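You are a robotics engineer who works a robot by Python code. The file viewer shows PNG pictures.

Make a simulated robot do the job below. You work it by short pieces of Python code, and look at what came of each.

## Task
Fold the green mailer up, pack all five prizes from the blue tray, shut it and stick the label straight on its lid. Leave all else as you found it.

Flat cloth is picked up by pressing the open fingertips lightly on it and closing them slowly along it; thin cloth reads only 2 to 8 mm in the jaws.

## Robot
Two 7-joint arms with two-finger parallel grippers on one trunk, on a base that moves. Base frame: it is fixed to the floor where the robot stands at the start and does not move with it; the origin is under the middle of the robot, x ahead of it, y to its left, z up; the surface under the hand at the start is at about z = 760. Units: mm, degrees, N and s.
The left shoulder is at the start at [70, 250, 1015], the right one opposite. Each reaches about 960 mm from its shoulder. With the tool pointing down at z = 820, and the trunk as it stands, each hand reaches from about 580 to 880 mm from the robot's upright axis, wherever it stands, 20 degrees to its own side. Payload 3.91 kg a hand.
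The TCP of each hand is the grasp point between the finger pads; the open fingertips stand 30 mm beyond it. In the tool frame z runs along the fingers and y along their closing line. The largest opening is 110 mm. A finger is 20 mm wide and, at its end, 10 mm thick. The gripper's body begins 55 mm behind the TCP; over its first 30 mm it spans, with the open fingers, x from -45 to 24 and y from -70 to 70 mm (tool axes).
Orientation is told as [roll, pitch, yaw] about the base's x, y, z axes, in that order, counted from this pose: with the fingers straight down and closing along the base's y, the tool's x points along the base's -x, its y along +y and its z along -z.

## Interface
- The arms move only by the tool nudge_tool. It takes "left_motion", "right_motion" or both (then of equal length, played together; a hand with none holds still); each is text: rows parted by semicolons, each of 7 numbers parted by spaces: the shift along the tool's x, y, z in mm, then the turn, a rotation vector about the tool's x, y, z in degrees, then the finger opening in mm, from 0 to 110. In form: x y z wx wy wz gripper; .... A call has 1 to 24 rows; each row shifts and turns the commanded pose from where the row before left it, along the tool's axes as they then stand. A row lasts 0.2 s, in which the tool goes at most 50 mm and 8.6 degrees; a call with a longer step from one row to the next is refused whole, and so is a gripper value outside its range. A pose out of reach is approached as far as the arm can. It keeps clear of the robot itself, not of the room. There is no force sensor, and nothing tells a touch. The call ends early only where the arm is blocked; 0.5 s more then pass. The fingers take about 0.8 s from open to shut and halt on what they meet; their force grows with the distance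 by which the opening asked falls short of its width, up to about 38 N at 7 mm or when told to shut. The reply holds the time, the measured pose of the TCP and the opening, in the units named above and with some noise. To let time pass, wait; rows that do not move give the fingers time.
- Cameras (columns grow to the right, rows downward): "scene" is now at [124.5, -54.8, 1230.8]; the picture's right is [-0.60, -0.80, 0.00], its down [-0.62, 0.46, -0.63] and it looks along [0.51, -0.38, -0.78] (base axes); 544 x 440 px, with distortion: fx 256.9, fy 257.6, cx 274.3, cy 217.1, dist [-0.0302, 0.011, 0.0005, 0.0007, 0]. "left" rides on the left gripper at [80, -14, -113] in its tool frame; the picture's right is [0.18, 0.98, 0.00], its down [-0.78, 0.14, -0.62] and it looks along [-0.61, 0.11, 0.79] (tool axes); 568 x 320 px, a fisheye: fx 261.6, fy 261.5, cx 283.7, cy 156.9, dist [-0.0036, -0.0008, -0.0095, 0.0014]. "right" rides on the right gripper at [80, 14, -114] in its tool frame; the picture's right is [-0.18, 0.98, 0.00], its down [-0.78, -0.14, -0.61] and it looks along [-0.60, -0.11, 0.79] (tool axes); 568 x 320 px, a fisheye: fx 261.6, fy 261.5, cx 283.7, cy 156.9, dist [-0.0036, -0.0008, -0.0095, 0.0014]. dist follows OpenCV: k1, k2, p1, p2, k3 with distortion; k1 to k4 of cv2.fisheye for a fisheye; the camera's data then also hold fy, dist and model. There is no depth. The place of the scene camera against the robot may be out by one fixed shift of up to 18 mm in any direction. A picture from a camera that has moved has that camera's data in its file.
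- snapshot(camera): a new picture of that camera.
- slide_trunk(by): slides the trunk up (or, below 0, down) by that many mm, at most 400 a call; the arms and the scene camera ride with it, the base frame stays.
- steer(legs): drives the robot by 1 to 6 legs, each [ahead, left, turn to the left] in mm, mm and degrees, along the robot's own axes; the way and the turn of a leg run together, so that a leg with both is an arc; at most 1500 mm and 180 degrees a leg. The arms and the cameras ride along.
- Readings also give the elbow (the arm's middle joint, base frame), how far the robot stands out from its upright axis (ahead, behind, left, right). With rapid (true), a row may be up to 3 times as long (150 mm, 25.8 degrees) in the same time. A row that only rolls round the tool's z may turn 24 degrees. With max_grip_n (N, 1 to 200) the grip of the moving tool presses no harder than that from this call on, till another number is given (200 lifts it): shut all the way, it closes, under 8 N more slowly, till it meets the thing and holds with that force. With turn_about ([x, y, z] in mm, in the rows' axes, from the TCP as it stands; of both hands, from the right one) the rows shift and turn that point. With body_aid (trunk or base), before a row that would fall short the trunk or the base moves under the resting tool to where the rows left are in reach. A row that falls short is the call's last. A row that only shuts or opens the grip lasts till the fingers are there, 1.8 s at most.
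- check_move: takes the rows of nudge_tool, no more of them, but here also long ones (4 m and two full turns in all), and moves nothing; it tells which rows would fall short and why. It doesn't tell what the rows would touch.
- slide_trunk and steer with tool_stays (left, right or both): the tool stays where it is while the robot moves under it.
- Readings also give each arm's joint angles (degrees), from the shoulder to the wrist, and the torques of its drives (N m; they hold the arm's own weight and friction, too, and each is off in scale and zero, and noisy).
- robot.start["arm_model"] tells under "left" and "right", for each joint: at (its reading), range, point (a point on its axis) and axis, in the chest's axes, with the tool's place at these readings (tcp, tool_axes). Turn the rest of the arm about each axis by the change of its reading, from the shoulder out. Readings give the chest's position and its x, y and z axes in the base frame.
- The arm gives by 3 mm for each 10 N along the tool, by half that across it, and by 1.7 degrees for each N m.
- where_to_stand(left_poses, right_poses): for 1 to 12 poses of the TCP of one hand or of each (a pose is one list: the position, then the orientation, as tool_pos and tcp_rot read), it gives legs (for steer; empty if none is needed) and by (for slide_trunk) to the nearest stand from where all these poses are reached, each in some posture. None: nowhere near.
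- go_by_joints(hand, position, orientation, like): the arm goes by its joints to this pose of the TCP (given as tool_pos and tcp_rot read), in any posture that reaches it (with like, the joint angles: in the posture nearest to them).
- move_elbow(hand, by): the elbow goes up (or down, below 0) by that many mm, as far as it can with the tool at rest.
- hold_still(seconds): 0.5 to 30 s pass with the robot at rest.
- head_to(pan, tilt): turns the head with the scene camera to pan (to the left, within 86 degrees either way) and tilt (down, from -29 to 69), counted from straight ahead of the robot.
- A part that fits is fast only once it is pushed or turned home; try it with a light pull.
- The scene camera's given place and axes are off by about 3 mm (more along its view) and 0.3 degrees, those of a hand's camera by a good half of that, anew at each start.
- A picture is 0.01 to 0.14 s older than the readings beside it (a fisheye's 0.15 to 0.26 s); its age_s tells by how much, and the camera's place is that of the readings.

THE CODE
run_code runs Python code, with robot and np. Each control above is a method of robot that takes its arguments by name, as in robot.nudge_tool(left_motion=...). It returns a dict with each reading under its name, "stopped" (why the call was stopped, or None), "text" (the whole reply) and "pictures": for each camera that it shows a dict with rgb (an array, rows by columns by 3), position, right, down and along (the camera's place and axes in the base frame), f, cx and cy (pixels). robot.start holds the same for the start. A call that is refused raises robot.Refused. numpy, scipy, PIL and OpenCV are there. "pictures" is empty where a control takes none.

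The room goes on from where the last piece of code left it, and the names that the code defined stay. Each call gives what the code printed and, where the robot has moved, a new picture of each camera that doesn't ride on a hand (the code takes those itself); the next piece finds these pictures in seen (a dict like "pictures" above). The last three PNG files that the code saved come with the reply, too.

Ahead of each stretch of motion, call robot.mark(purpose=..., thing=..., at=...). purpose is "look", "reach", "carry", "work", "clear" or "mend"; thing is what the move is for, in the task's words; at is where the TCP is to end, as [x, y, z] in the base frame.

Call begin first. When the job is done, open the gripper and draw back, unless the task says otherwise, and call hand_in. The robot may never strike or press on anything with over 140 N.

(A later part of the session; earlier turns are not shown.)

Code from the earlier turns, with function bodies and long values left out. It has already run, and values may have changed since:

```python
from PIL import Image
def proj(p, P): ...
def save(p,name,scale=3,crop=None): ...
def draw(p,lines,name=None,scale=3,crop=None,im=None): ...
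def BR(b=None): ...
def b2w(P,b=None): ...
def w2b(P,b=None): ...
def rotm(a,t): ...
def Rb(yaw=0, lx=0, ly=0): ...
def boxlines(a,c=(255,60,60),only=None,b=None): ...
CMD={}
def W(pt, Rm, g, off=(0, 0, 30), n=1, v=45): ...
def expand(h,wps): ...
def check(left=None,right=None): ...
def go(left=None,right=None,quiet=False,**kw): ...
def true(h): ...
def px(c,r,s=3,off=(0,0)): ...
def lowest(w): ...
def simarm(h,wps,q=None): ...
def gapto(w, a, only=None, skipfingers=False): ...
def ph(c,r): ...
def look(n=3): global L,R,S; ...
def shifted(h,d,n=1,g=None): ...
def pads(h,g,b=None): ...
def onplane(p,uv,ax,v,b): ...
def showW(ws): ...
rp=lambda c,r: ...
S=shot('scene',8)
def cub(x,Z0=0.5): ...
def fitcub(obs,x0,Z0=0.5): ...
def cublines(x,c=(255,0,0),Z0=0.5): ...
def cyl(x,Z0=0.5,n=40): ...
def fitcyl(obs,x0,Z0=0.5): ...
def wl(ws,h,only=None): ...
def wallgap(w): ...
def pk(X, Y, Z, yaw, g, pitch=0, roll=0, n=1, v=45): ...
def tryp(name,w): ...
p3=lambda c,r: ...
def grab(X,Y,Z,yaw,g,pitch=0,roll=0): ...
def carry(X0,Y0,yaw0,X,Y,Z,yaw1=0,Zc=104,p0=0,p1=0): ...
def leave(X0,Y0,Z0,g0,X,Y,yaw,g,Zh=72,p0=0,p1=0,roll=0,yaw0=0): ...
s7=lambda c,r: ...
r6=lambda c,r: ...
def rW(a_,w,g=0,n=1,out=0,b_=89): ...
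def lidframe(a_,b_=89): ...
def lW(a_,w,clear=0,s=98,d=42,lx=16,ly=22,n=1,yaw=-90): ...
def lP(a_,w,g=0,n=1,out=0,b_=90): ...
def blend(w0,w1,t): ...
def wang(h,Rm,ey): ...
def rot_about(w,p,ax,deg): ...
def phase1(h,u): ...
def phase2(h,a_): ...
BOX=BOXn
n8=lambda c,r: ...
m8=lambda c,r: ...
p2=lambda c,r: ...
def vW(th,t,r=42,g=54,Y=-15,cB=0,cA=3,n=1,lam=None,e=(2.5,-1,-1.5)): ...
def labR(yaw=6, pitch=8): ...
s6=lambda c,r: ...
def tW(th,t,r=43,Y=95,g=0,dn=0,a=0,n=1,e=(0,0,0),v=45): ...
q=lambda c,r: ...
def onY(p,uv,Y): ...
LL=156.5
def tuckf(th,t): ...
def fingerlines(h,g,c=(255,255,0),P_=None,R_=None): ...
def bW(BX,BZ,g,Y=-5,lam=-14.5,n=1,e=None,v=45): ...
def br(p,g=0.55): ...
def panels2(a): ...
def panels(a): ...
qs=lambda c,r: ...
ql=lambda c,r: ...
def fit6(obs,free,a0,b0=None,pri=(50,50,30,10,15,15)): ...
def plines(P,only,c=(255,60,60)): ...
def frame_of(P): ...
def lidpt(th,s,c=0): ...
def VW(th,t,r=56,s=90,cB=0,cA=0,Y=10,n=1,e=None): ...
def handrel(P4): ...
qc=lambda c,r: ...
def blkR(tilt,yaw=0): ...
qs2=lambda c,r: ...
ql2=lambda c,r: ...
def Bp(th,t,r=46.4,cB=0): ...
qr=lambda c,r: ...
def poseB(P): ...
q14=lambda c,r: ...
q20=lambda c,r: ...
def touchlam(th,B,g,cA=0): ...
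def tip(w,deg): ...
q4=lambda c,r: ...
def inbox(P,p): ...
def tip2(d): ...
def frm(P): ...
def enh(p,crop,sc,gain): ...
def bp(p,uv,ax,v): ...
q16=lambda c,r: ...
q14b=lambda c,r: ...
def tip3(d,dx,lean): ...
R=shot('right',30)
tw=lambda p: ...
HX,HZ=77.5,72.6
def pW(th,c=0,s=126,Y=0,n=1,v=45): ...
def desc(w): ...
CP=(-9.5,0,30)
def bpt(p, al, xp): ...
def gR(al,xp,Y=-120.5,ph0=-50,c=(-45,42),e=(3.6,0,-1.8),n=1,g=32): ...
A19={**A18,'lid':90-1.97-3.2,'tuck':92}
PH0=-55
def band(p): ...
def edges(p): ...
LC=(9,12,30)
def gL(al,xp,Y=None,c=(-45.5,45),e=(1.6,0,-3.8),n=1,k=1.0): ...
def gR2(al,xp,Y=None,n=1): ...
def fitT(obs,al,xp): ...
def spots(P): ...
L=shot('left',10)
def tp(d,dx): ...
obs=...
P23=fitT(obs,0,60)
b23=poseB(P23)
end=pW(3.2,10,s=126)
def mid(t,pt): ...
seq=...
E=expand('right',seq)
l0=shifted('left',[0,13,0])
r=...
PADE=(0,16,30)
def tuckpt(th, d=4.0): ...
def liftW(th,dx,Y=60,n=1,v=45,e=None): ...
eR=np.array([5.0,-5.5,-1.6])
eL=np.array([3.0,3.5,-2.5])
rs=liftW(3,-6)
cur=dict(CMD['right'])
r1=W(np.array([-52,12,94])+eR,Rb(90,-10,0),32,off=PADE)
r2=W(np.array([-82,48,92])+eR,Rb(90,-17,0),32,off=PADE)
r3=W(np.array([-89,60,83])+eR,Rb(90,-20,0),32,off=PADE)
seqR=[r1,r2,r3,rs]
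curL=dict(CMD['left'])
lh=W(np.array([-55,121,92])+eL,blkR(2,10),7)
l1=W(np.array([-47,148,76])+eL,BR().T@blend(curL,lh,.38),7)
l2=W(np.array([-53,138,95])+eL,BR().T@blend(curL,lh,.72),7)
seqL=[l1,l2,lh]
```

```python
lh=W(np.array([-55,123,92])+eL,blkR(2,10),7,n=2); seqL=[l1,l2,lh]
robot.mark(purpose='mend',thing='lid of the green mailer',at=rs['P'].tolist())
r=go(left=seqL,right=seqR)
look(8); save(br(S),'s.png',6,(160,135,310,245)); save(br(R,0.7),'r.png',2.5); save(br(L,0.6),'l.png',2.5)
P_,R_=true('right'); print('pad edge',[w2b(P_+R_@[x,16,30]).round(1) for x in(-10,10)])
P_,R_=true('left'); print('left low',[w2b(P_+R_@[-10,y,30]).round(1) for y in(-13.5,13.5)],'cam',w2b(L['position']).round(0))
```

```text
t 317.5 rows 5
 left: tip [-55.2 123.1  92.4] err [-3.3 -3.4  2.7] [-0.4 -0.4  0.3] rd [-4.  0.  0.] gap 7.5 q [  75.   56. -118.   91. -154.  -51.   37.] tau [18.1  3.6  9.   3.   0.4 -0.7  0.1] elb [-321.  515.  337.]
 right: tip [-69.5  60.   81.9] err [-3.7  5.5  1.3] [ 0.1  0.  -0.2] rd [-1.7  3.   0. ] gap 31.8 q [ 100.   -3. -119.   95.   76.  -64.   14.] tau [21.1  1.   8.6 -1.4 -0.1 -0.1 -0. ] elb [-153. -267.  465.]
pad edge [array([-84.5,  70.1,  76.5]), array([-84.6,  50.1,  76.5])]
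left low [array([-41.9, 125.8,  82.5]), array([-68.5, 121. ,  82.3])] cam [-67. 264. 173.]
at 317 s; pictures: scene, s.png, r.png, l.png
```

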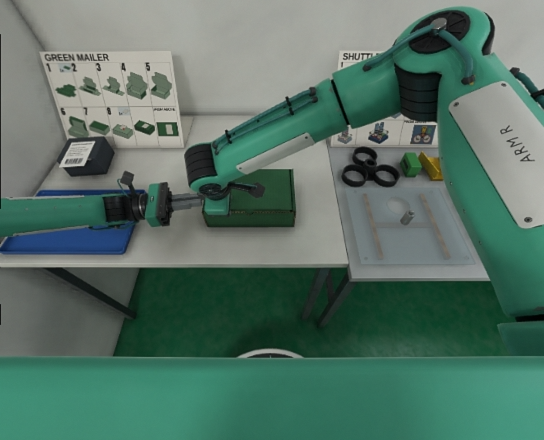

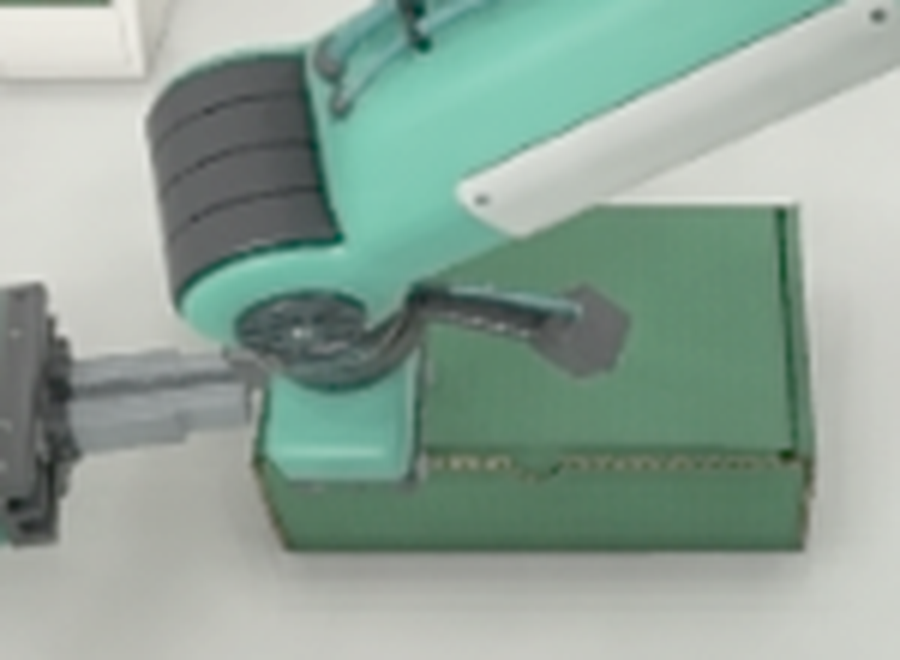

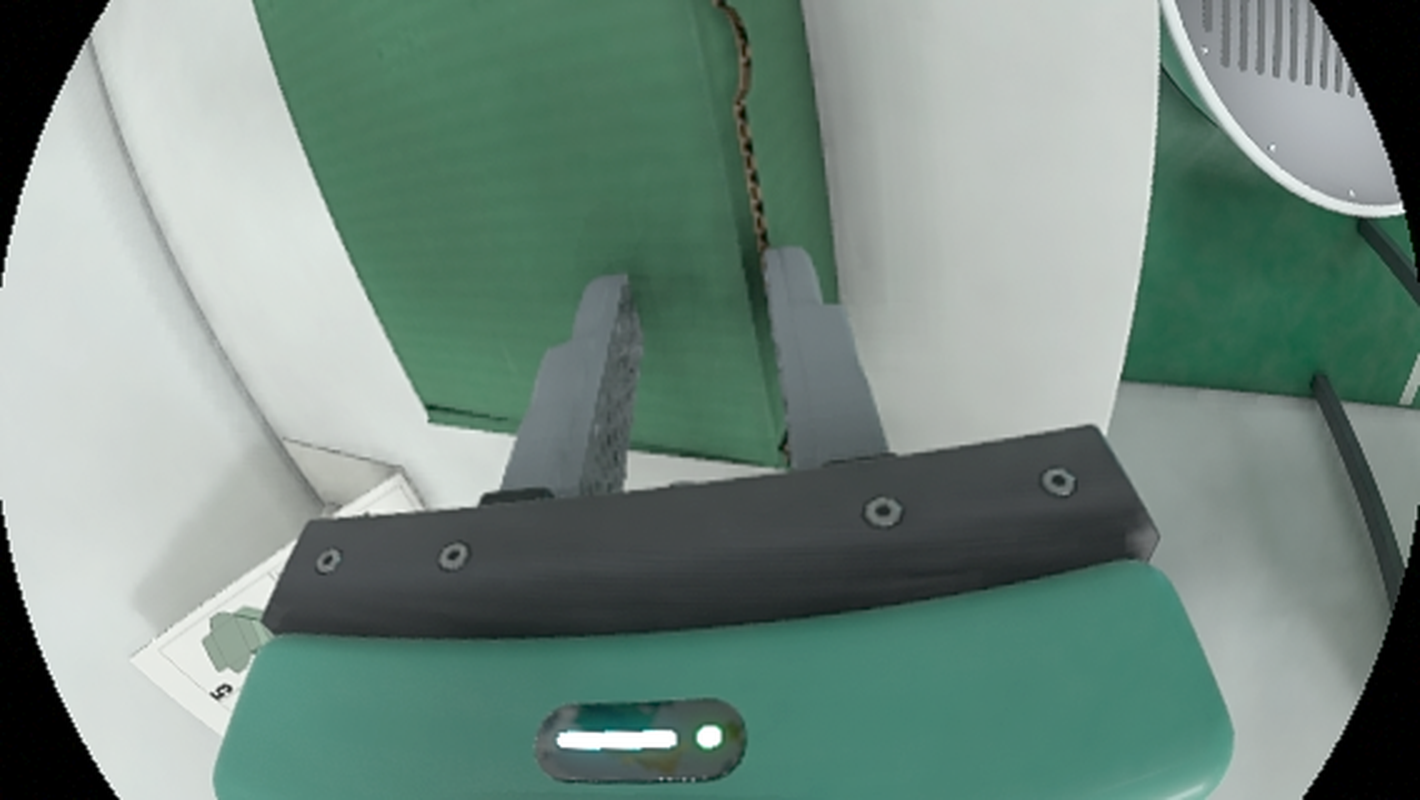

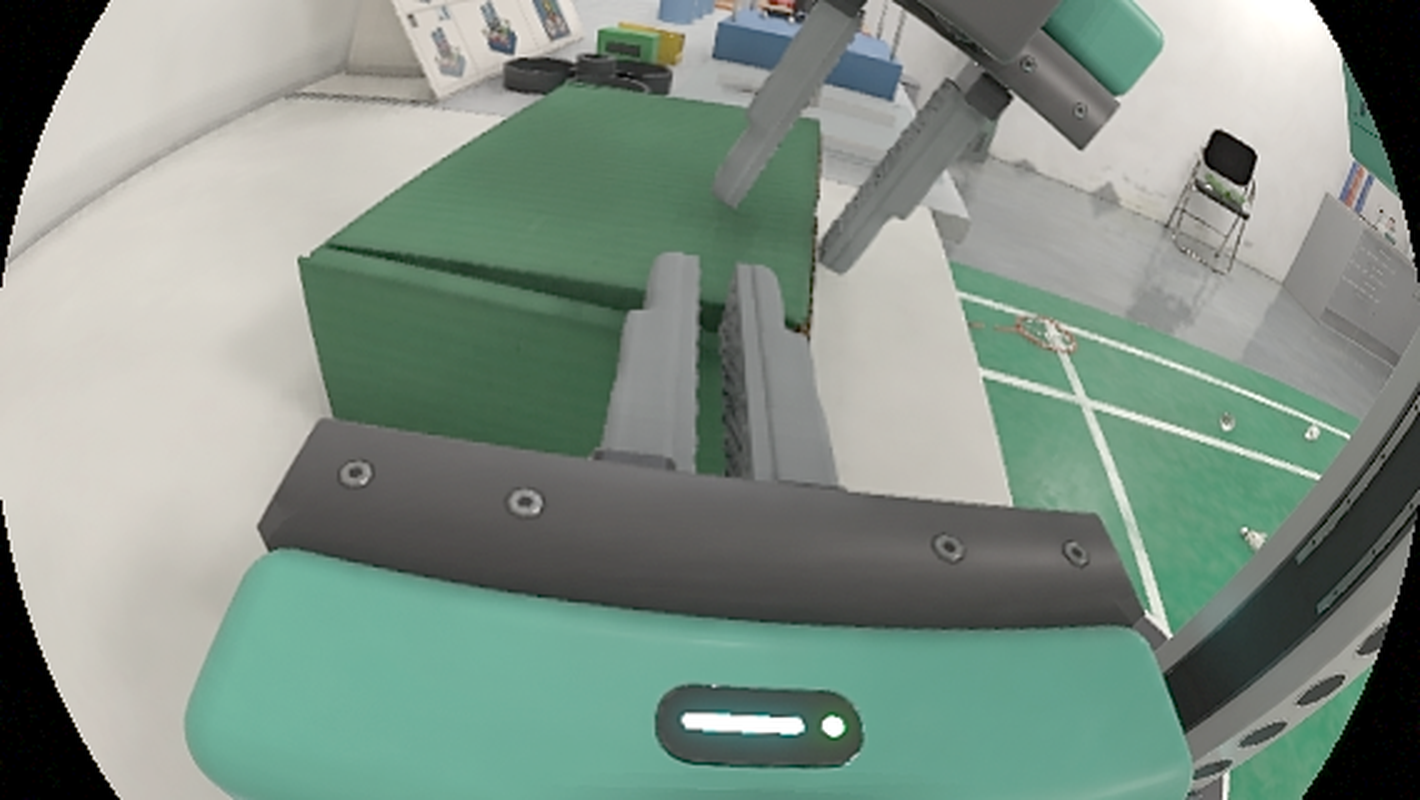

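```python
LP8=L; RP8=R; SP8=S
P_,R_=true('right'); Pl_,Rl_=true('left')
ln=boxlines(A19,only=['lid','front','sL','oL'])
draw(br(L,0.6),ln+fingerlines('right',32,P_=P_,R_=R_)+fingerlines('left',7.5,P_=Pl_,R_=Rl_),'l.png',10,(240,60,360,150))
save(br(L,0.6),'a.png',10,(240,60,360,150))
draw(br(R,0.7),ln+fingerlines('right',32,P_=P_,R_=R_),'r.png',6,(230,0,370,190))
obs=[(L,'oL',2,ph(299,258)),(L,'oL',(2,3),ph(600,316)),(L,'oL',(1,2),ph(331,410)),(L,'lid',1,ph(820,121)),(L,'oR',2,ph(568,83)),(L,'oL',(0,3),ph(811,345))]
_,PL=fit6(obs,[],A19,pri=(20,20,5,2,0.3,0.3))
```

```text
{'dx': -2.3, 'dy': -1.6, 'dz': 2.6, 'yaw': 1.5, 'pitch': 0.8, 'roll': 0.4} res [ 0.2 -2.5  2.1 -1.7 -0.2 -1.2 -2.4 -0.3 -4.9]
at 317 s; pictures: l.png, a.png, r.png
```

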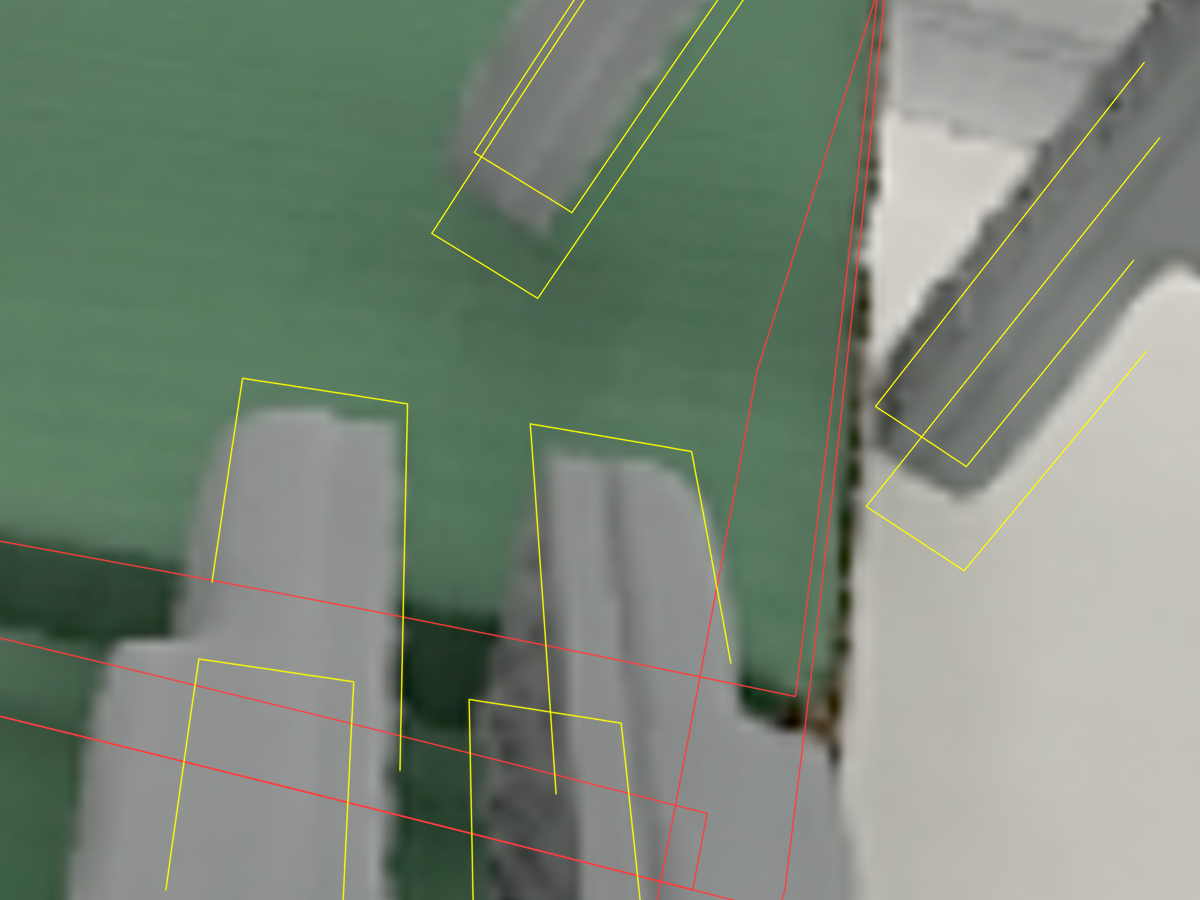

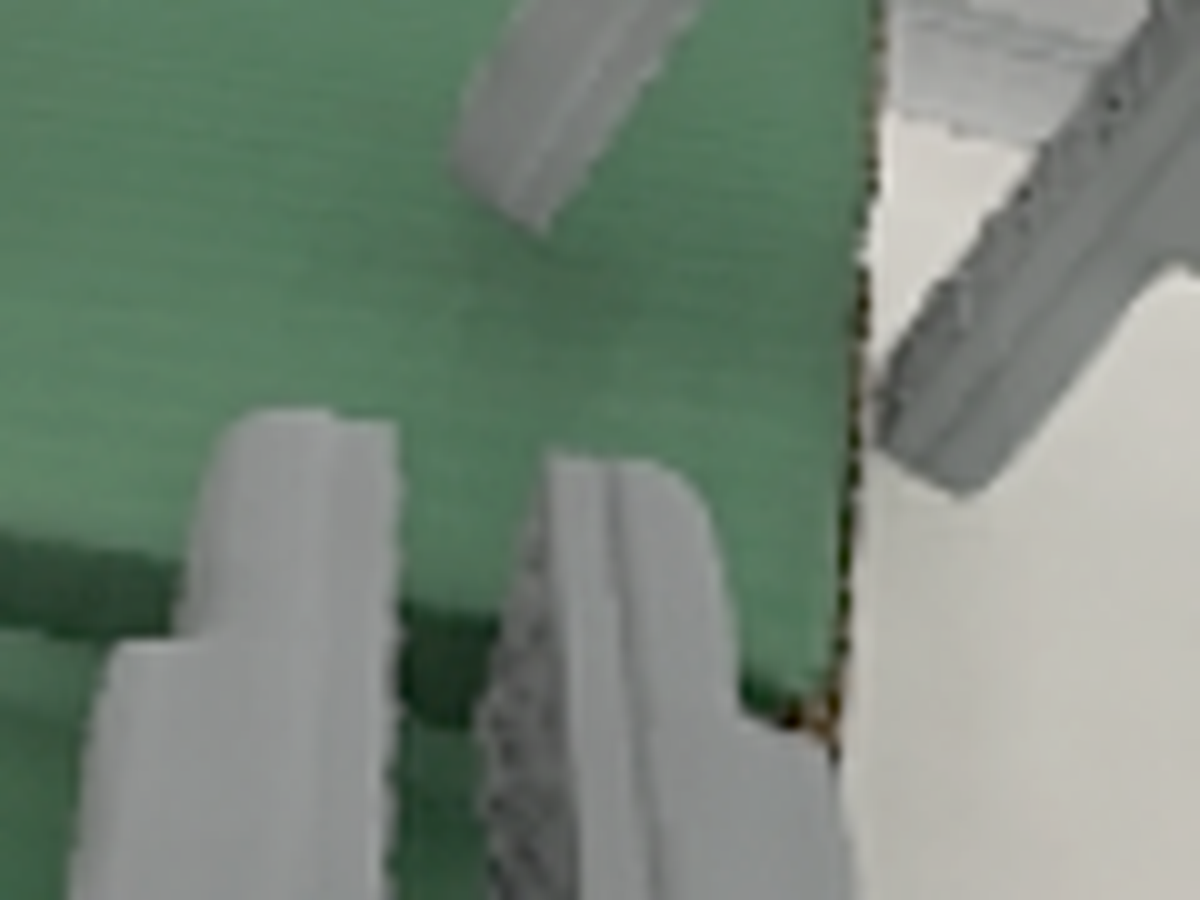

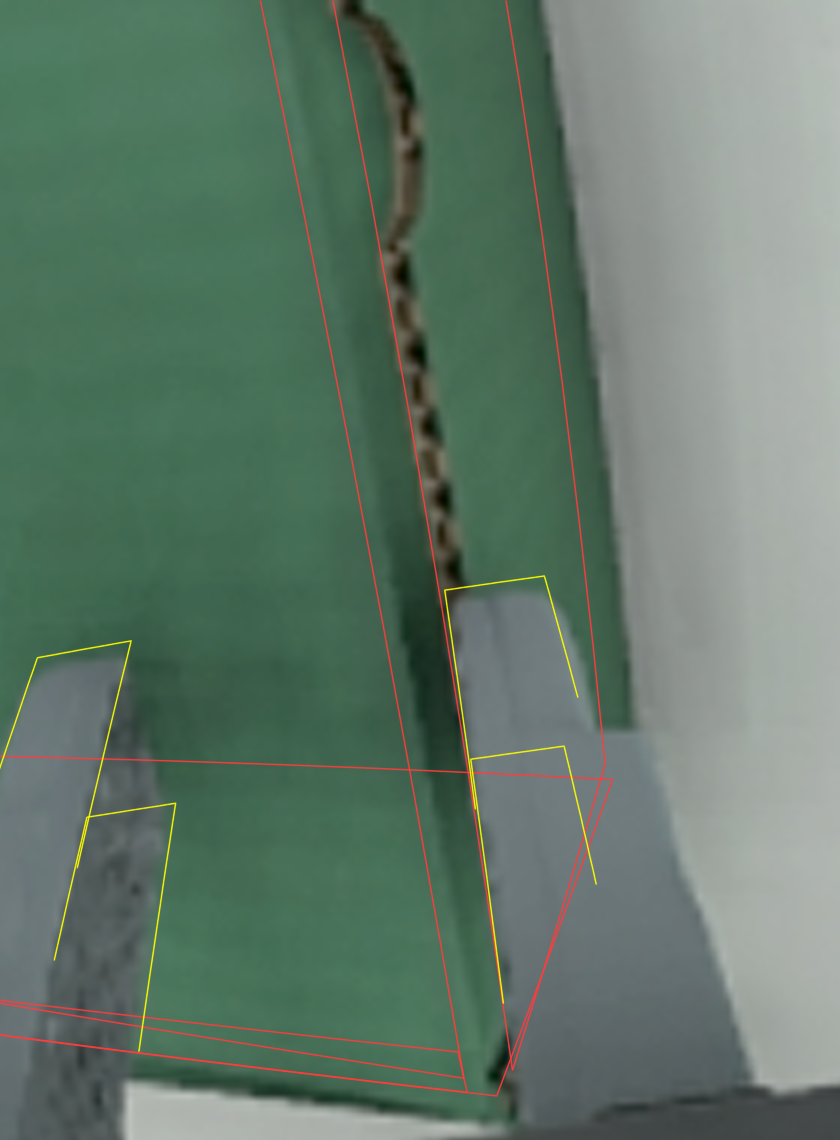

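```python
la=shifted('left',[0,-5,-2]); lb=shifted('left',[0,-5,-8.7])
rw=[liftW(3,-5),liftW(3,-3.5),liftW(3,-1.0),liftW(3,-1.0),liftW(5,-0.8),liftW(8,-0.7),liftW(11.5,-0.5),liftW(15,-0.3),liftW(15.8,-0.3)]
for w in rw[:4]: w['P']=w['P']+np.array([0,0,-0.7])
robot.mark(purpose='mend',thing='lid of the green mailer',at=rw[-1]['P'].tolist())
r=go(left=[la,lb],right=rw)
look(12); save(br(S),'s.png',6,(160,135,310,245)); save(br(R,0.7),'r.png',2); save(br(L,0.5),'l.png',2.5)
```

```text
t 319.9 rows 9
 left: tip [-52.6 118.5  85.7] err [-0.8 -3.   4.6] [-0.6 -0.5  0.5] rd [-4.  -0.3  2.9] gap 7.5 q [  74.   55. -117.   90. -154.  -51.   36.] tau [15.8  3.5  6.4  2.6 -0.  -0.   0.1] elb [-317.  511.  324.]
 right: tip [-58.1  58.6 116.6] err [-3.3  4.1  1.5] [ 0.2  0.1 -0.2] rd [-2.8  2.1  0.6] gap 31.8 q [ 102.   -1. -116.   94.   79.  -65.   10.] tau [21.4  1.2  8.2 -1.6 -0.2 -0.1  0.1] elb [-157. -278.  483.]
at 320 s; pictures: scene, s.png, r.png, l.png
```

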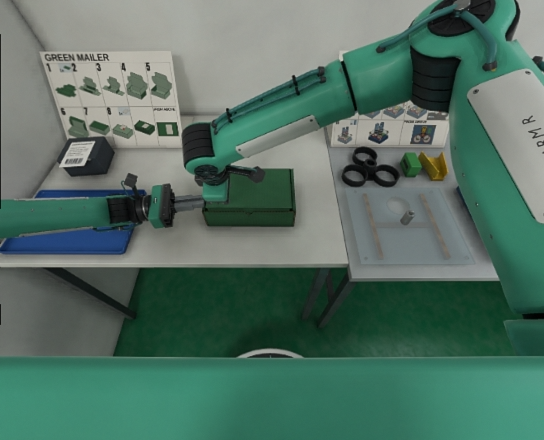

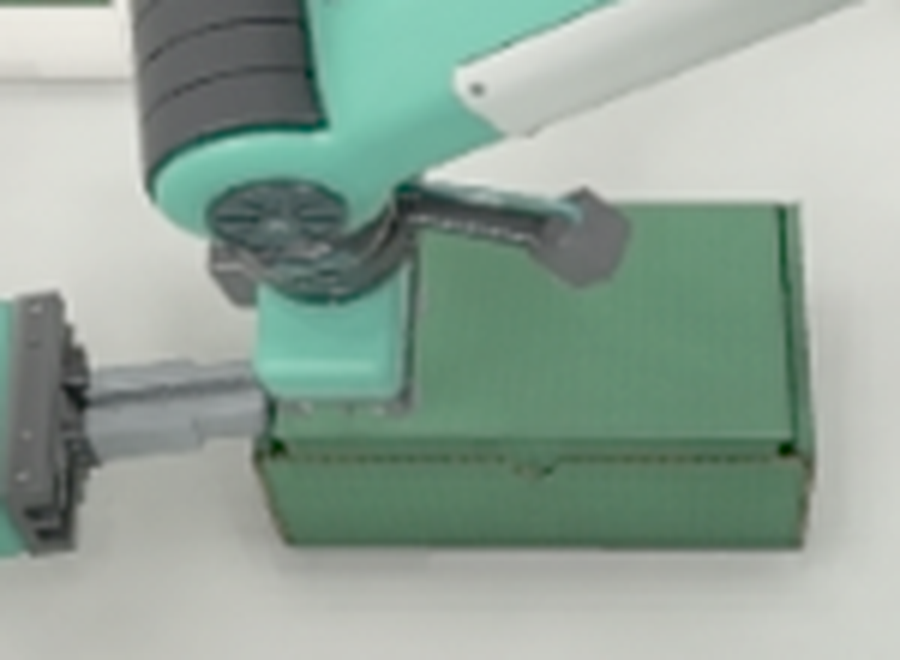

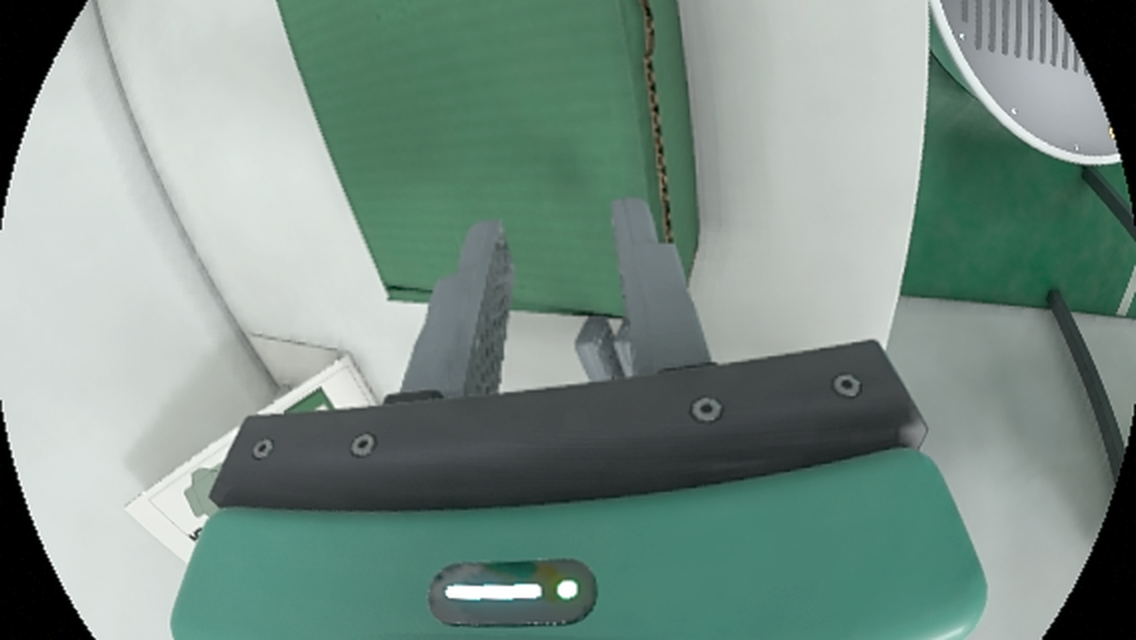

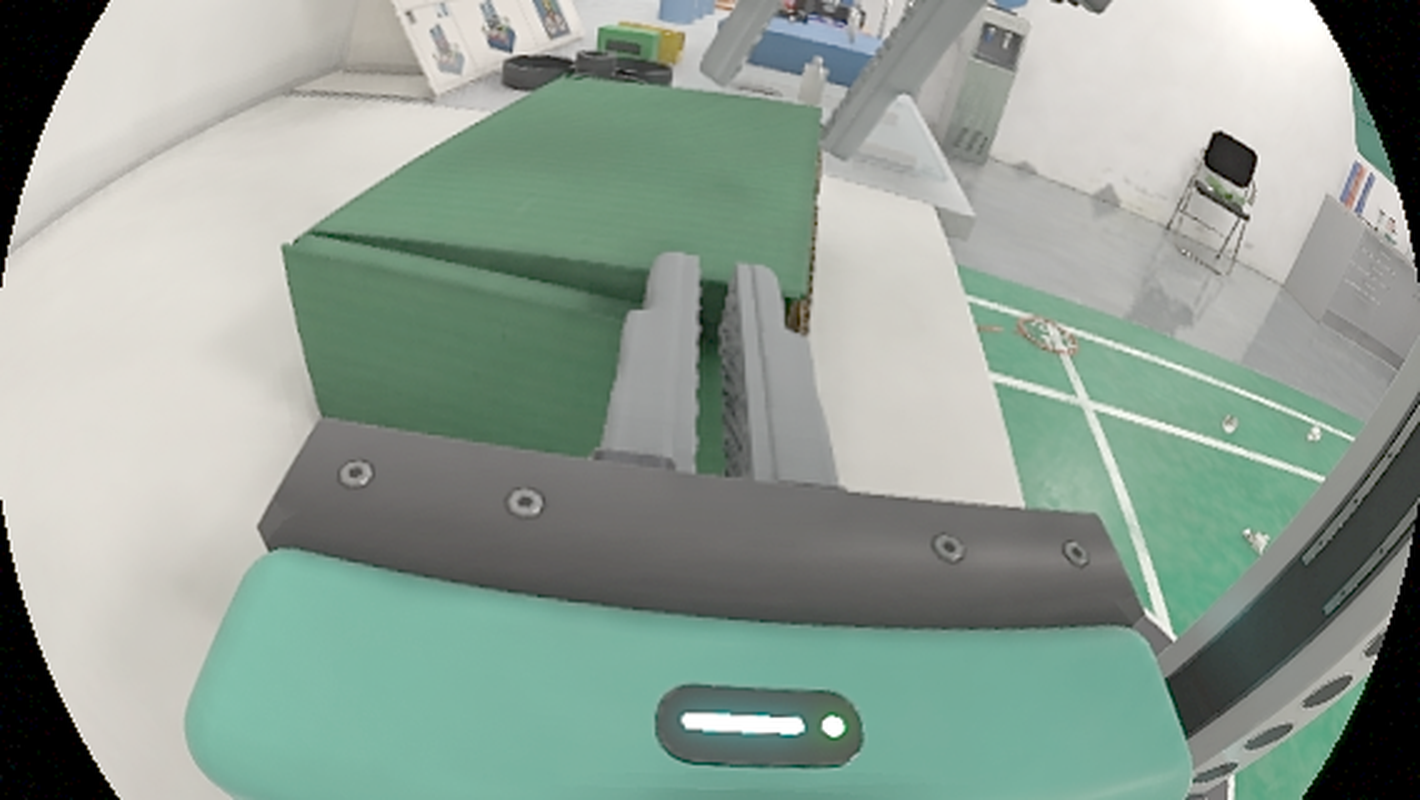

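```python
LP9=L; RP9=R; SP9=S
save(br(L,0.6),'a.png',10,(240,60,360,150))
for p,uvs in((LP8,[(240+45,60+60.8),(240+10,60+54)]),(LP9,[ph(715,283),ph(630,272)])):
    print([onplane(p,np.array(uv),1,112.5,BOX).round(1) for uv in uvs])
lv=W(np.array([-63,138,49])+eL,blkR(9,10),7,n=1)
c=lv['P']-BR()@eL+lv['R']@[80,-14,-113]; print(w2b(c),lowest(lv))
seqL=[shifted('left',[0,6,7]),W(np.array([-59,143,84])+eL,blkR(4,10),7),lv]
for p in expand('left',seqL): print(w2b(p['P']+p['R']@[0,0,30]).round(0),gapto(dict(p,P=p['P']-BR()@eL),A19,['lid','oL','wL','sL']),round(lowest(p)))
```

```text
[array([-56.1, 112.5,  82.3]), array([-31.6, 112.5,  81. ])]
[array([-53.2, 112.5,  84.3]), array([-30.6, 112.5,  81.6])]
[-71.57 267.2  150.39] 18.479643502442965
[-52. 127.  88.] {'lid': 10, 'wL': 10, 'oL': 7, 'sL': 7} 46
[-56. 146.  81.] {'lid': 29, 'wL': 29, 'oL': 17, 'sL': 17} 44
[-60. 141.  46.] {'lid': 32, 'wL': 24, 'oL': 10, 'sL': 17} 18
at 320 s; pictures: a.png
```

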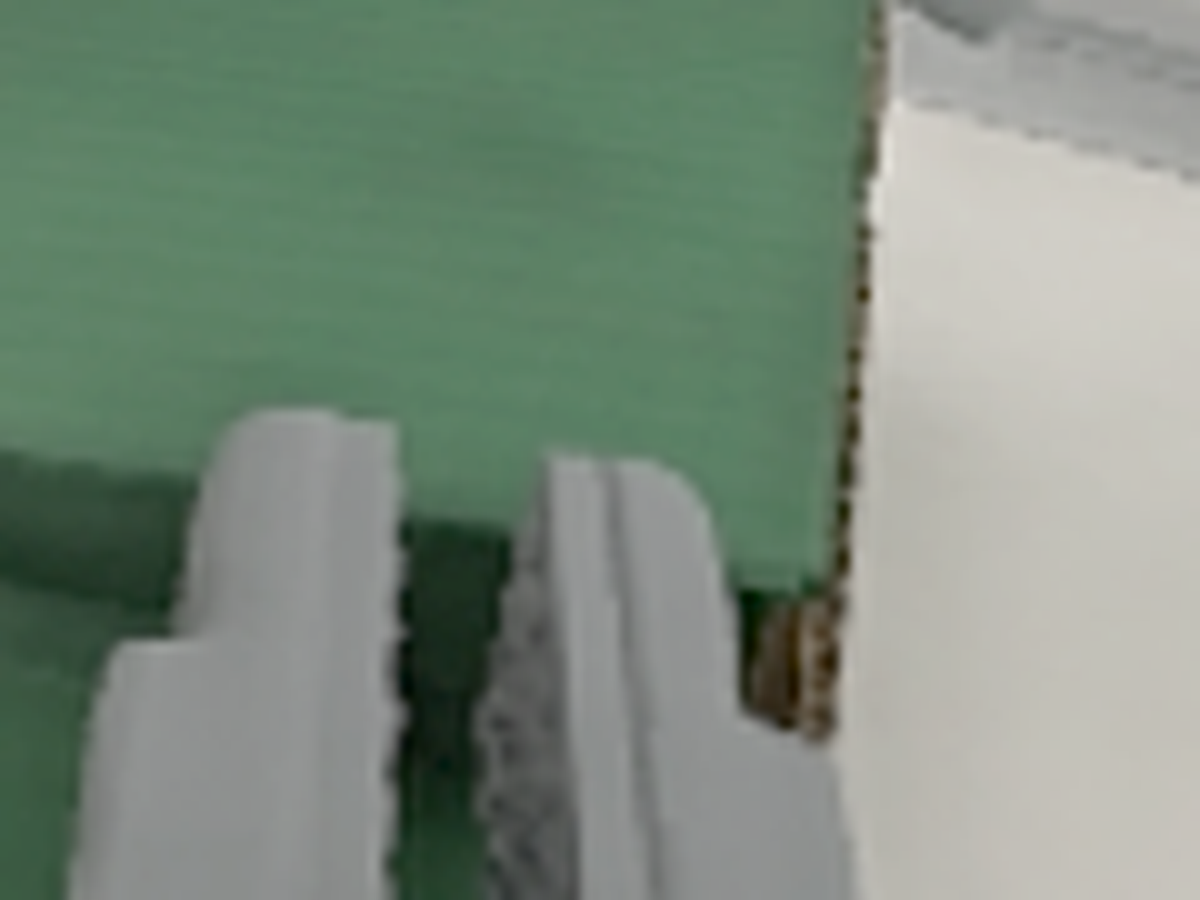

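```python
lv=W(np.array([-66,137,47])+eL,blkR(9,10),7,n=1); seqL[-1]=lv
robot.mark(purpose='mend',thing='green mailer',at=lv['P'].tolist())
r=go(left=seqL)
look(40); LP10=L; save(br(L,0.5),'l.png',2.5); print(w2b(L['position']))
uv=proj(L,[b2w([-74,113,80])])[0]; print(uv); c0,r0=int(uv[0]),int(uv[1])
Image.fromarray(np.hstack([enh(L,(c0-18,r0-22,c0+18,r0+22),18,2.5),enh(L,(c0-18,r0-22,c0+18,r0+22),18,8)])).save('a.png')
save(br(S),'s.png',6,(160,135,310,245))
```

```text
t 321.0 rows 3
 left: tip [-64.7 137.4  47. ] err [-1.7 -3.1  2.4] [-0.1 -0.6 -0. ] rd [-2.6 -0.3  0.8] gap 7.5 q [  75.   56. -121.   90. -158.  -48.   37.] tau [17.5  3.5  8.1  3.4  0.4 -0.8  0. ] elb [-323.  513.  331.]
 right: tip [-59.6  57.4 115.5] err [-4.7  2.9  0.4] [ 0.1  0.1 -0.2] rd [-3.1  0.6 -0. ] gap 31.8 q [ 102.   -1. -116.   95.   79.  -65.   10.] tau [21.6  1.3  8.3 -1.5 -0.2 -0.2 -0. ] elb [-153. -280.  482.]
[-74.09 266.81 145.23]
[314.45  56.25]
at 321 s; pictures: scene, l.png, a.png, s.png
```

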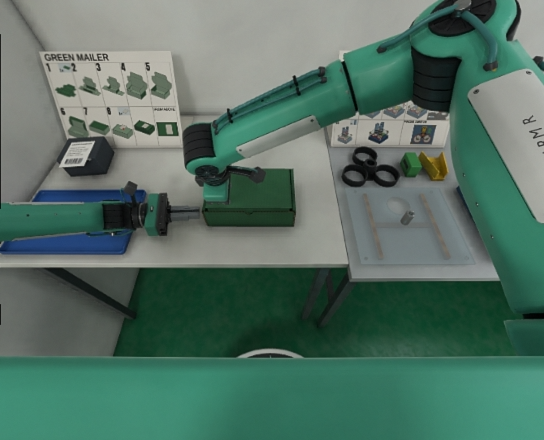

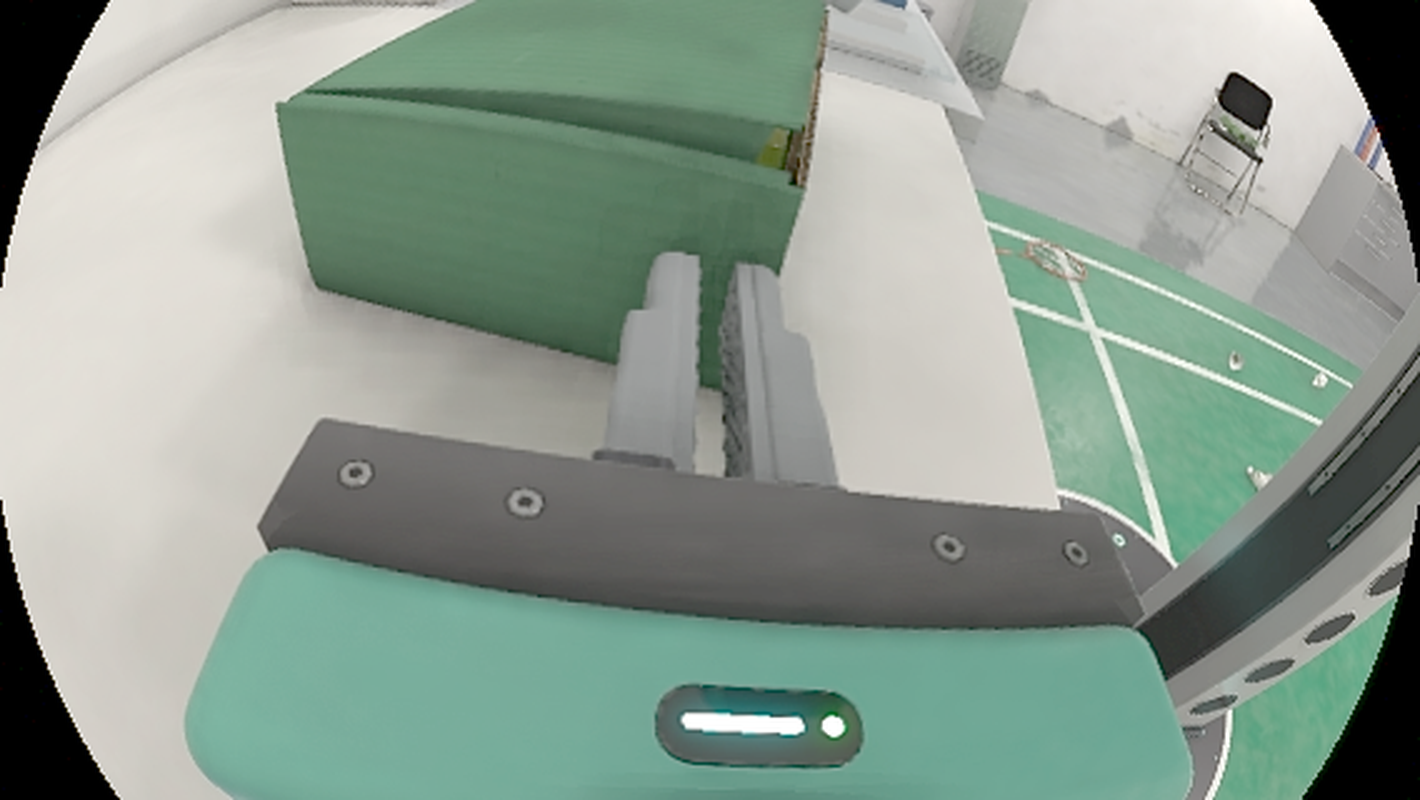

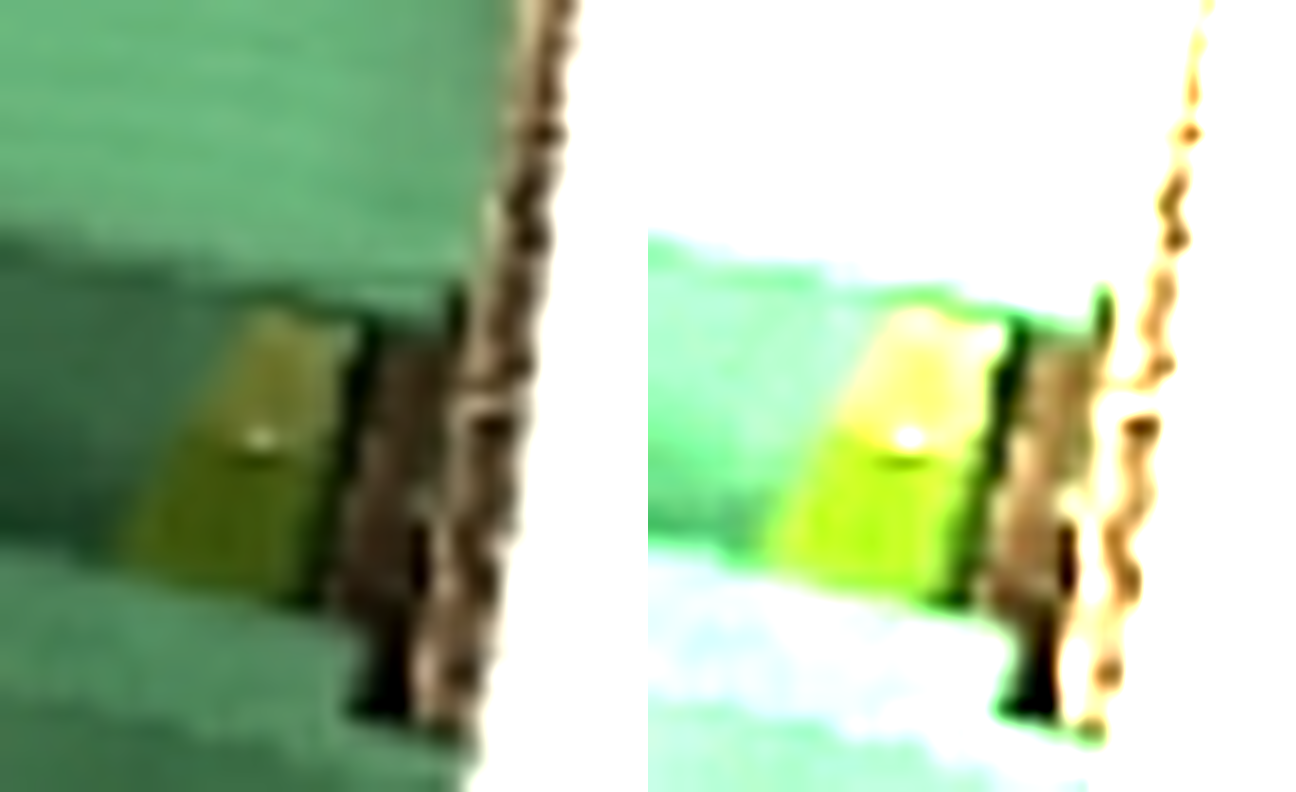

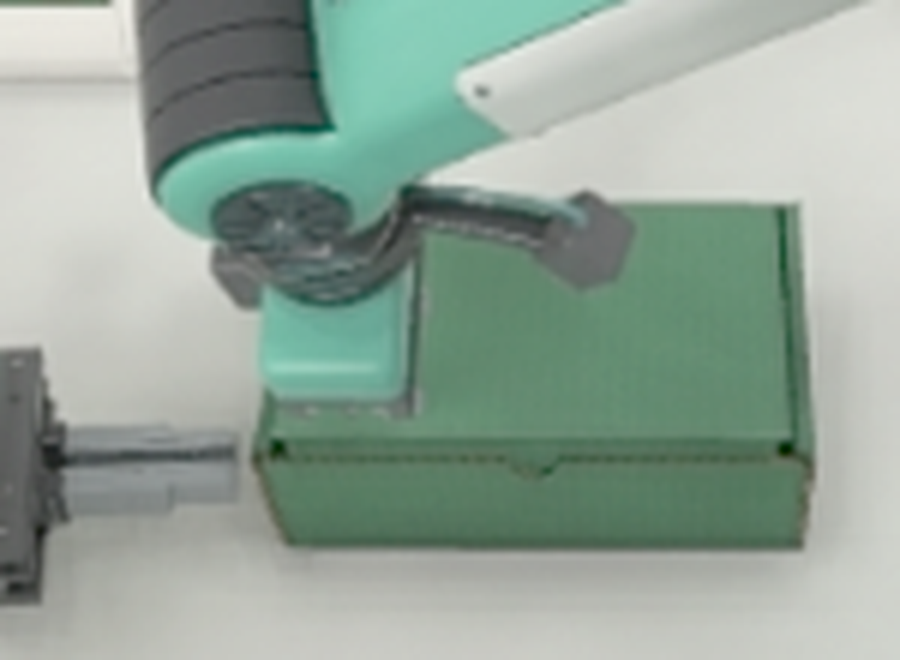

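```python
A19['lid']=90-1.97-4.2
SP10=S; RP10=R
q6=lambda c,r: px(c,r,6,(160,135))
obs=[(S,'base',3,q6(288,548)),(S,'base',0,q6(803,548)),(S,'oL',3,q6(254,459)),(S,'oR',3,q6(815,459)),(S,'oR',2,q6(799,203)),
 (L,'oL',1,ph(317,287)),(L,'oL',2,ph(276,105)),(L,'oL',3,ph(803,190)),(L,'oL',(0,1),ph(600,362)),(L,'oL',(0,3),ph(781,270))]
_,P24=fit6(obs,[],A19,pri=(20,20,0.3,2,0.1,0.1))
_,P24l=fit6(obs[5:],[],A19,pri=(20,20,3,2,0.1,0.1)); print(w2b(P24l['oL']).round(1))
RL0=rotm([0,1,0],np.radians(-10))@blkR(10,10)
cc=RL0@np.array([9,12,0.]); print(cc)
# the same depth of squeeze as last time: contact corner commanded at Y=113.1
def gL(al,xp,Y=113.2,c=(-61.5,51),n=1):
    dz=np.interp(al,[0,25,55,90],[0,3.4,5,5.3])
    return W(bpt([c[0],Y,c[1]],al,xp)+[1.7,0,-2.8+dz],rotm([0,1,0],np.radians(al))@RL0,7,off=LC,n=n)
def gR2(al,xp,Y=-121.5,n=1):
    dz=np.interp(al,[0,10,25,55,90],[0,2,2.5,3.5,3.5]); dx=np.interp(al,[0,25,55,85],[4.5,4,2,0])
    return gR(al,xp,Y=Y,ph0=PH0,c=(-58,48),e=(dx,0,-1.6+dz),n=n)
w=gL(0,80.3); print(w2b(w['P']+w['R']@[80,-14,-113]),lowest(w))
prof=[(3,79),(7,76),(12,69),(18,60),(25,49),(32,37),(39,25),(46,15),(53,7),(60,2),(67,-1),(73,-2),(78,-2),(82,-2),(85,-2),(86,-2)]
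cur=dict(CMD['right']); rSt=gR2(0,80.3,Y=-137); rSt['v']=35
def mid(t,pt): return W(np.array(pt,float)+[4,-4,-1.6],BR().T@blend(cur,rSt,t),32,off=CP)
seq=[mid(.3,[-52,-60,126]),mid(.6,[-52,-128,122]),mid(.86,[-56,-155,84]),rSt]
for p in expand('right',seq): print(w2b(p['P']+p['R']@[0,0,30]).round(0),gapto(dict(p,P=p['P']-BR()@[4,-4,-1.6]),A19,['lid','oR','sR','front']),round(lowest(p)))
print(simarm('left',[gL(a,x) for a,x in prof])[-1],simarm('right',seq+[gR2(a,x) for a,x in prof])[-1])
check(left=[gL(a,x) for a,x in prof]); check(right=seq+[gR2(a,x) for a,x in prof])
```

```text
{'dx': -0.2, 'dy': 1.0, 'dz': -0.3, 'yaw': 0.5, 'pitch': 0.1, 'roll': -0.0} res [-0.4 -0.2 -0.6 -0.2 -0.8 -0.2 -0.4 -0.1 -0.5 -0.5 -0.9 -1.  -0.7 -1.   0.6  1.2 -1.9 -0.3]
{'dx': 0.5, 'dy': 0.4, 'dz': -1.3, 'yaw': 0.8, 'pitch': 0.0, 'roll': 0.0} res [-0.6 -0.4 -0.4 -0.2  0.2  1.6 -1.7 -0. ]
[[-81.1 122.3  -1.2]
 [ 78.8 124.5  -1.3]
 [ 78.9 125.3  71.7]
 [-81.1 123.2  71.8]]
[-12.91  -3.62   6.72]
[-73.01 244.26 142.09] 8.673468184010174
[-52.  12. 118.] {'front': 37, 'lid': 24} 107
[-50. -31. 121.] {'front': 39, 'lid': 25} 108
[-47. -73. 124.] {'front': 40, 'lid': 27} 110
[ -47. -107.  121.] {'front': 37, 'lid': 22, 'oR': 35, 'sR': 33} 105
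[ -47. -141.  119.] {'front': 36, 'lid': 26, 'oR': 32, 'sR': 32} 101
[ -48. -155.  100.] {'front': 27, 'lid': 30, 'oR': 21, 'sR': 21} 80
[ -50. -168.   81.] {'front': 36, 'lid': 44, 'oR': 31, 'sR': 31} 59
[ -50. -157.   63.] {'front': 25, 'lid': 31, 'oR': 20, 'sR': 20} 40
[ -51. -146.   45.] {'front': 15, 'lid': 24, 'oR': 9, 'sR': 9} 21
(15, array([  93.,   35., -138.,   66., -156.,  -72.,  130.]), np.float64(0.1), array([-214.,  416.,  407.]), 86) (24, array([  91.,   18., -108.,   55.,  135.,  -89.,  -53.]), np.float64(0.0), array([-157., -404.,  404.]), 122)
16 rows: every row is in reach
25 rows: every row is in reach
at 321 s; pictures: scene
```

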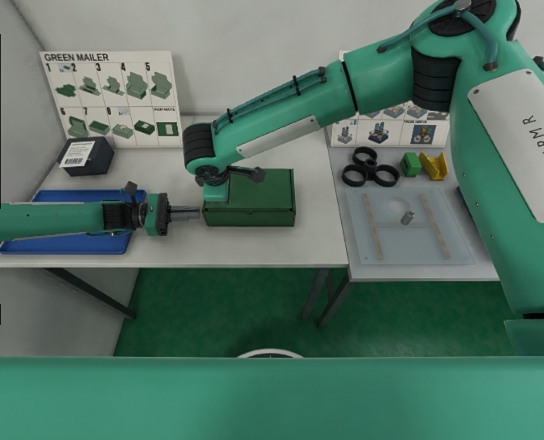

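```python
robot.mark(purpose='mend',thing='green mailer',at=rSt['P'].tolist())
r=go(right=seq)
look(4); save(br(R,0.7),'r.png',2.5); save(br(S),'s.png',5,(160,135,360,255))
P_,R_=true('right'); print('right',[w2b(P_+R_@[-9.5,y,30]).round(1) for y in(-26,-16,16,26)])
draw(br(R,0.7),boxlines(A19,only=['front','oR'])+fingerlines('right',32,P_=P_,R_=R_),'a.png',2)
```

```text
t 323.8 rows 9
 left: tip [-64.9 137.3  47.3] err [-1.9 -3.2  2.7] [-0.1 -0.6  0. ] rd [-2.8 -0.3  1.2] gap 7.5 q [  76.   56. -122.   90. -158.  -48.   37.] tau [17.9  2.2  8.4  3.1  0.6 -0.8  0.1] elb [-321.  516.  333.]
 right: tip [ -55.2 -142.    44.5] err [-4.3  3.9 -0. ] [0.1 0.1 0. ] rd [-2.1  1.5 -0.4] gap 31.8 q [  82.   39. -124.  122.   -6.  -59.   29.] tau [18.  -0.3  7.2  3.1 -0.5 -0.2 -0.1] elb [-227. -542.  344.]
right [array([ -42.9, -133.1,   67.7]), array([ -48.6, -133.1,   59.5]), array([ -67. , -133.1,   33.3]), array([ -72.8, -133. ,   25.1])]
at 324 s; pictures: scene, r.png, s.png, a.png
```

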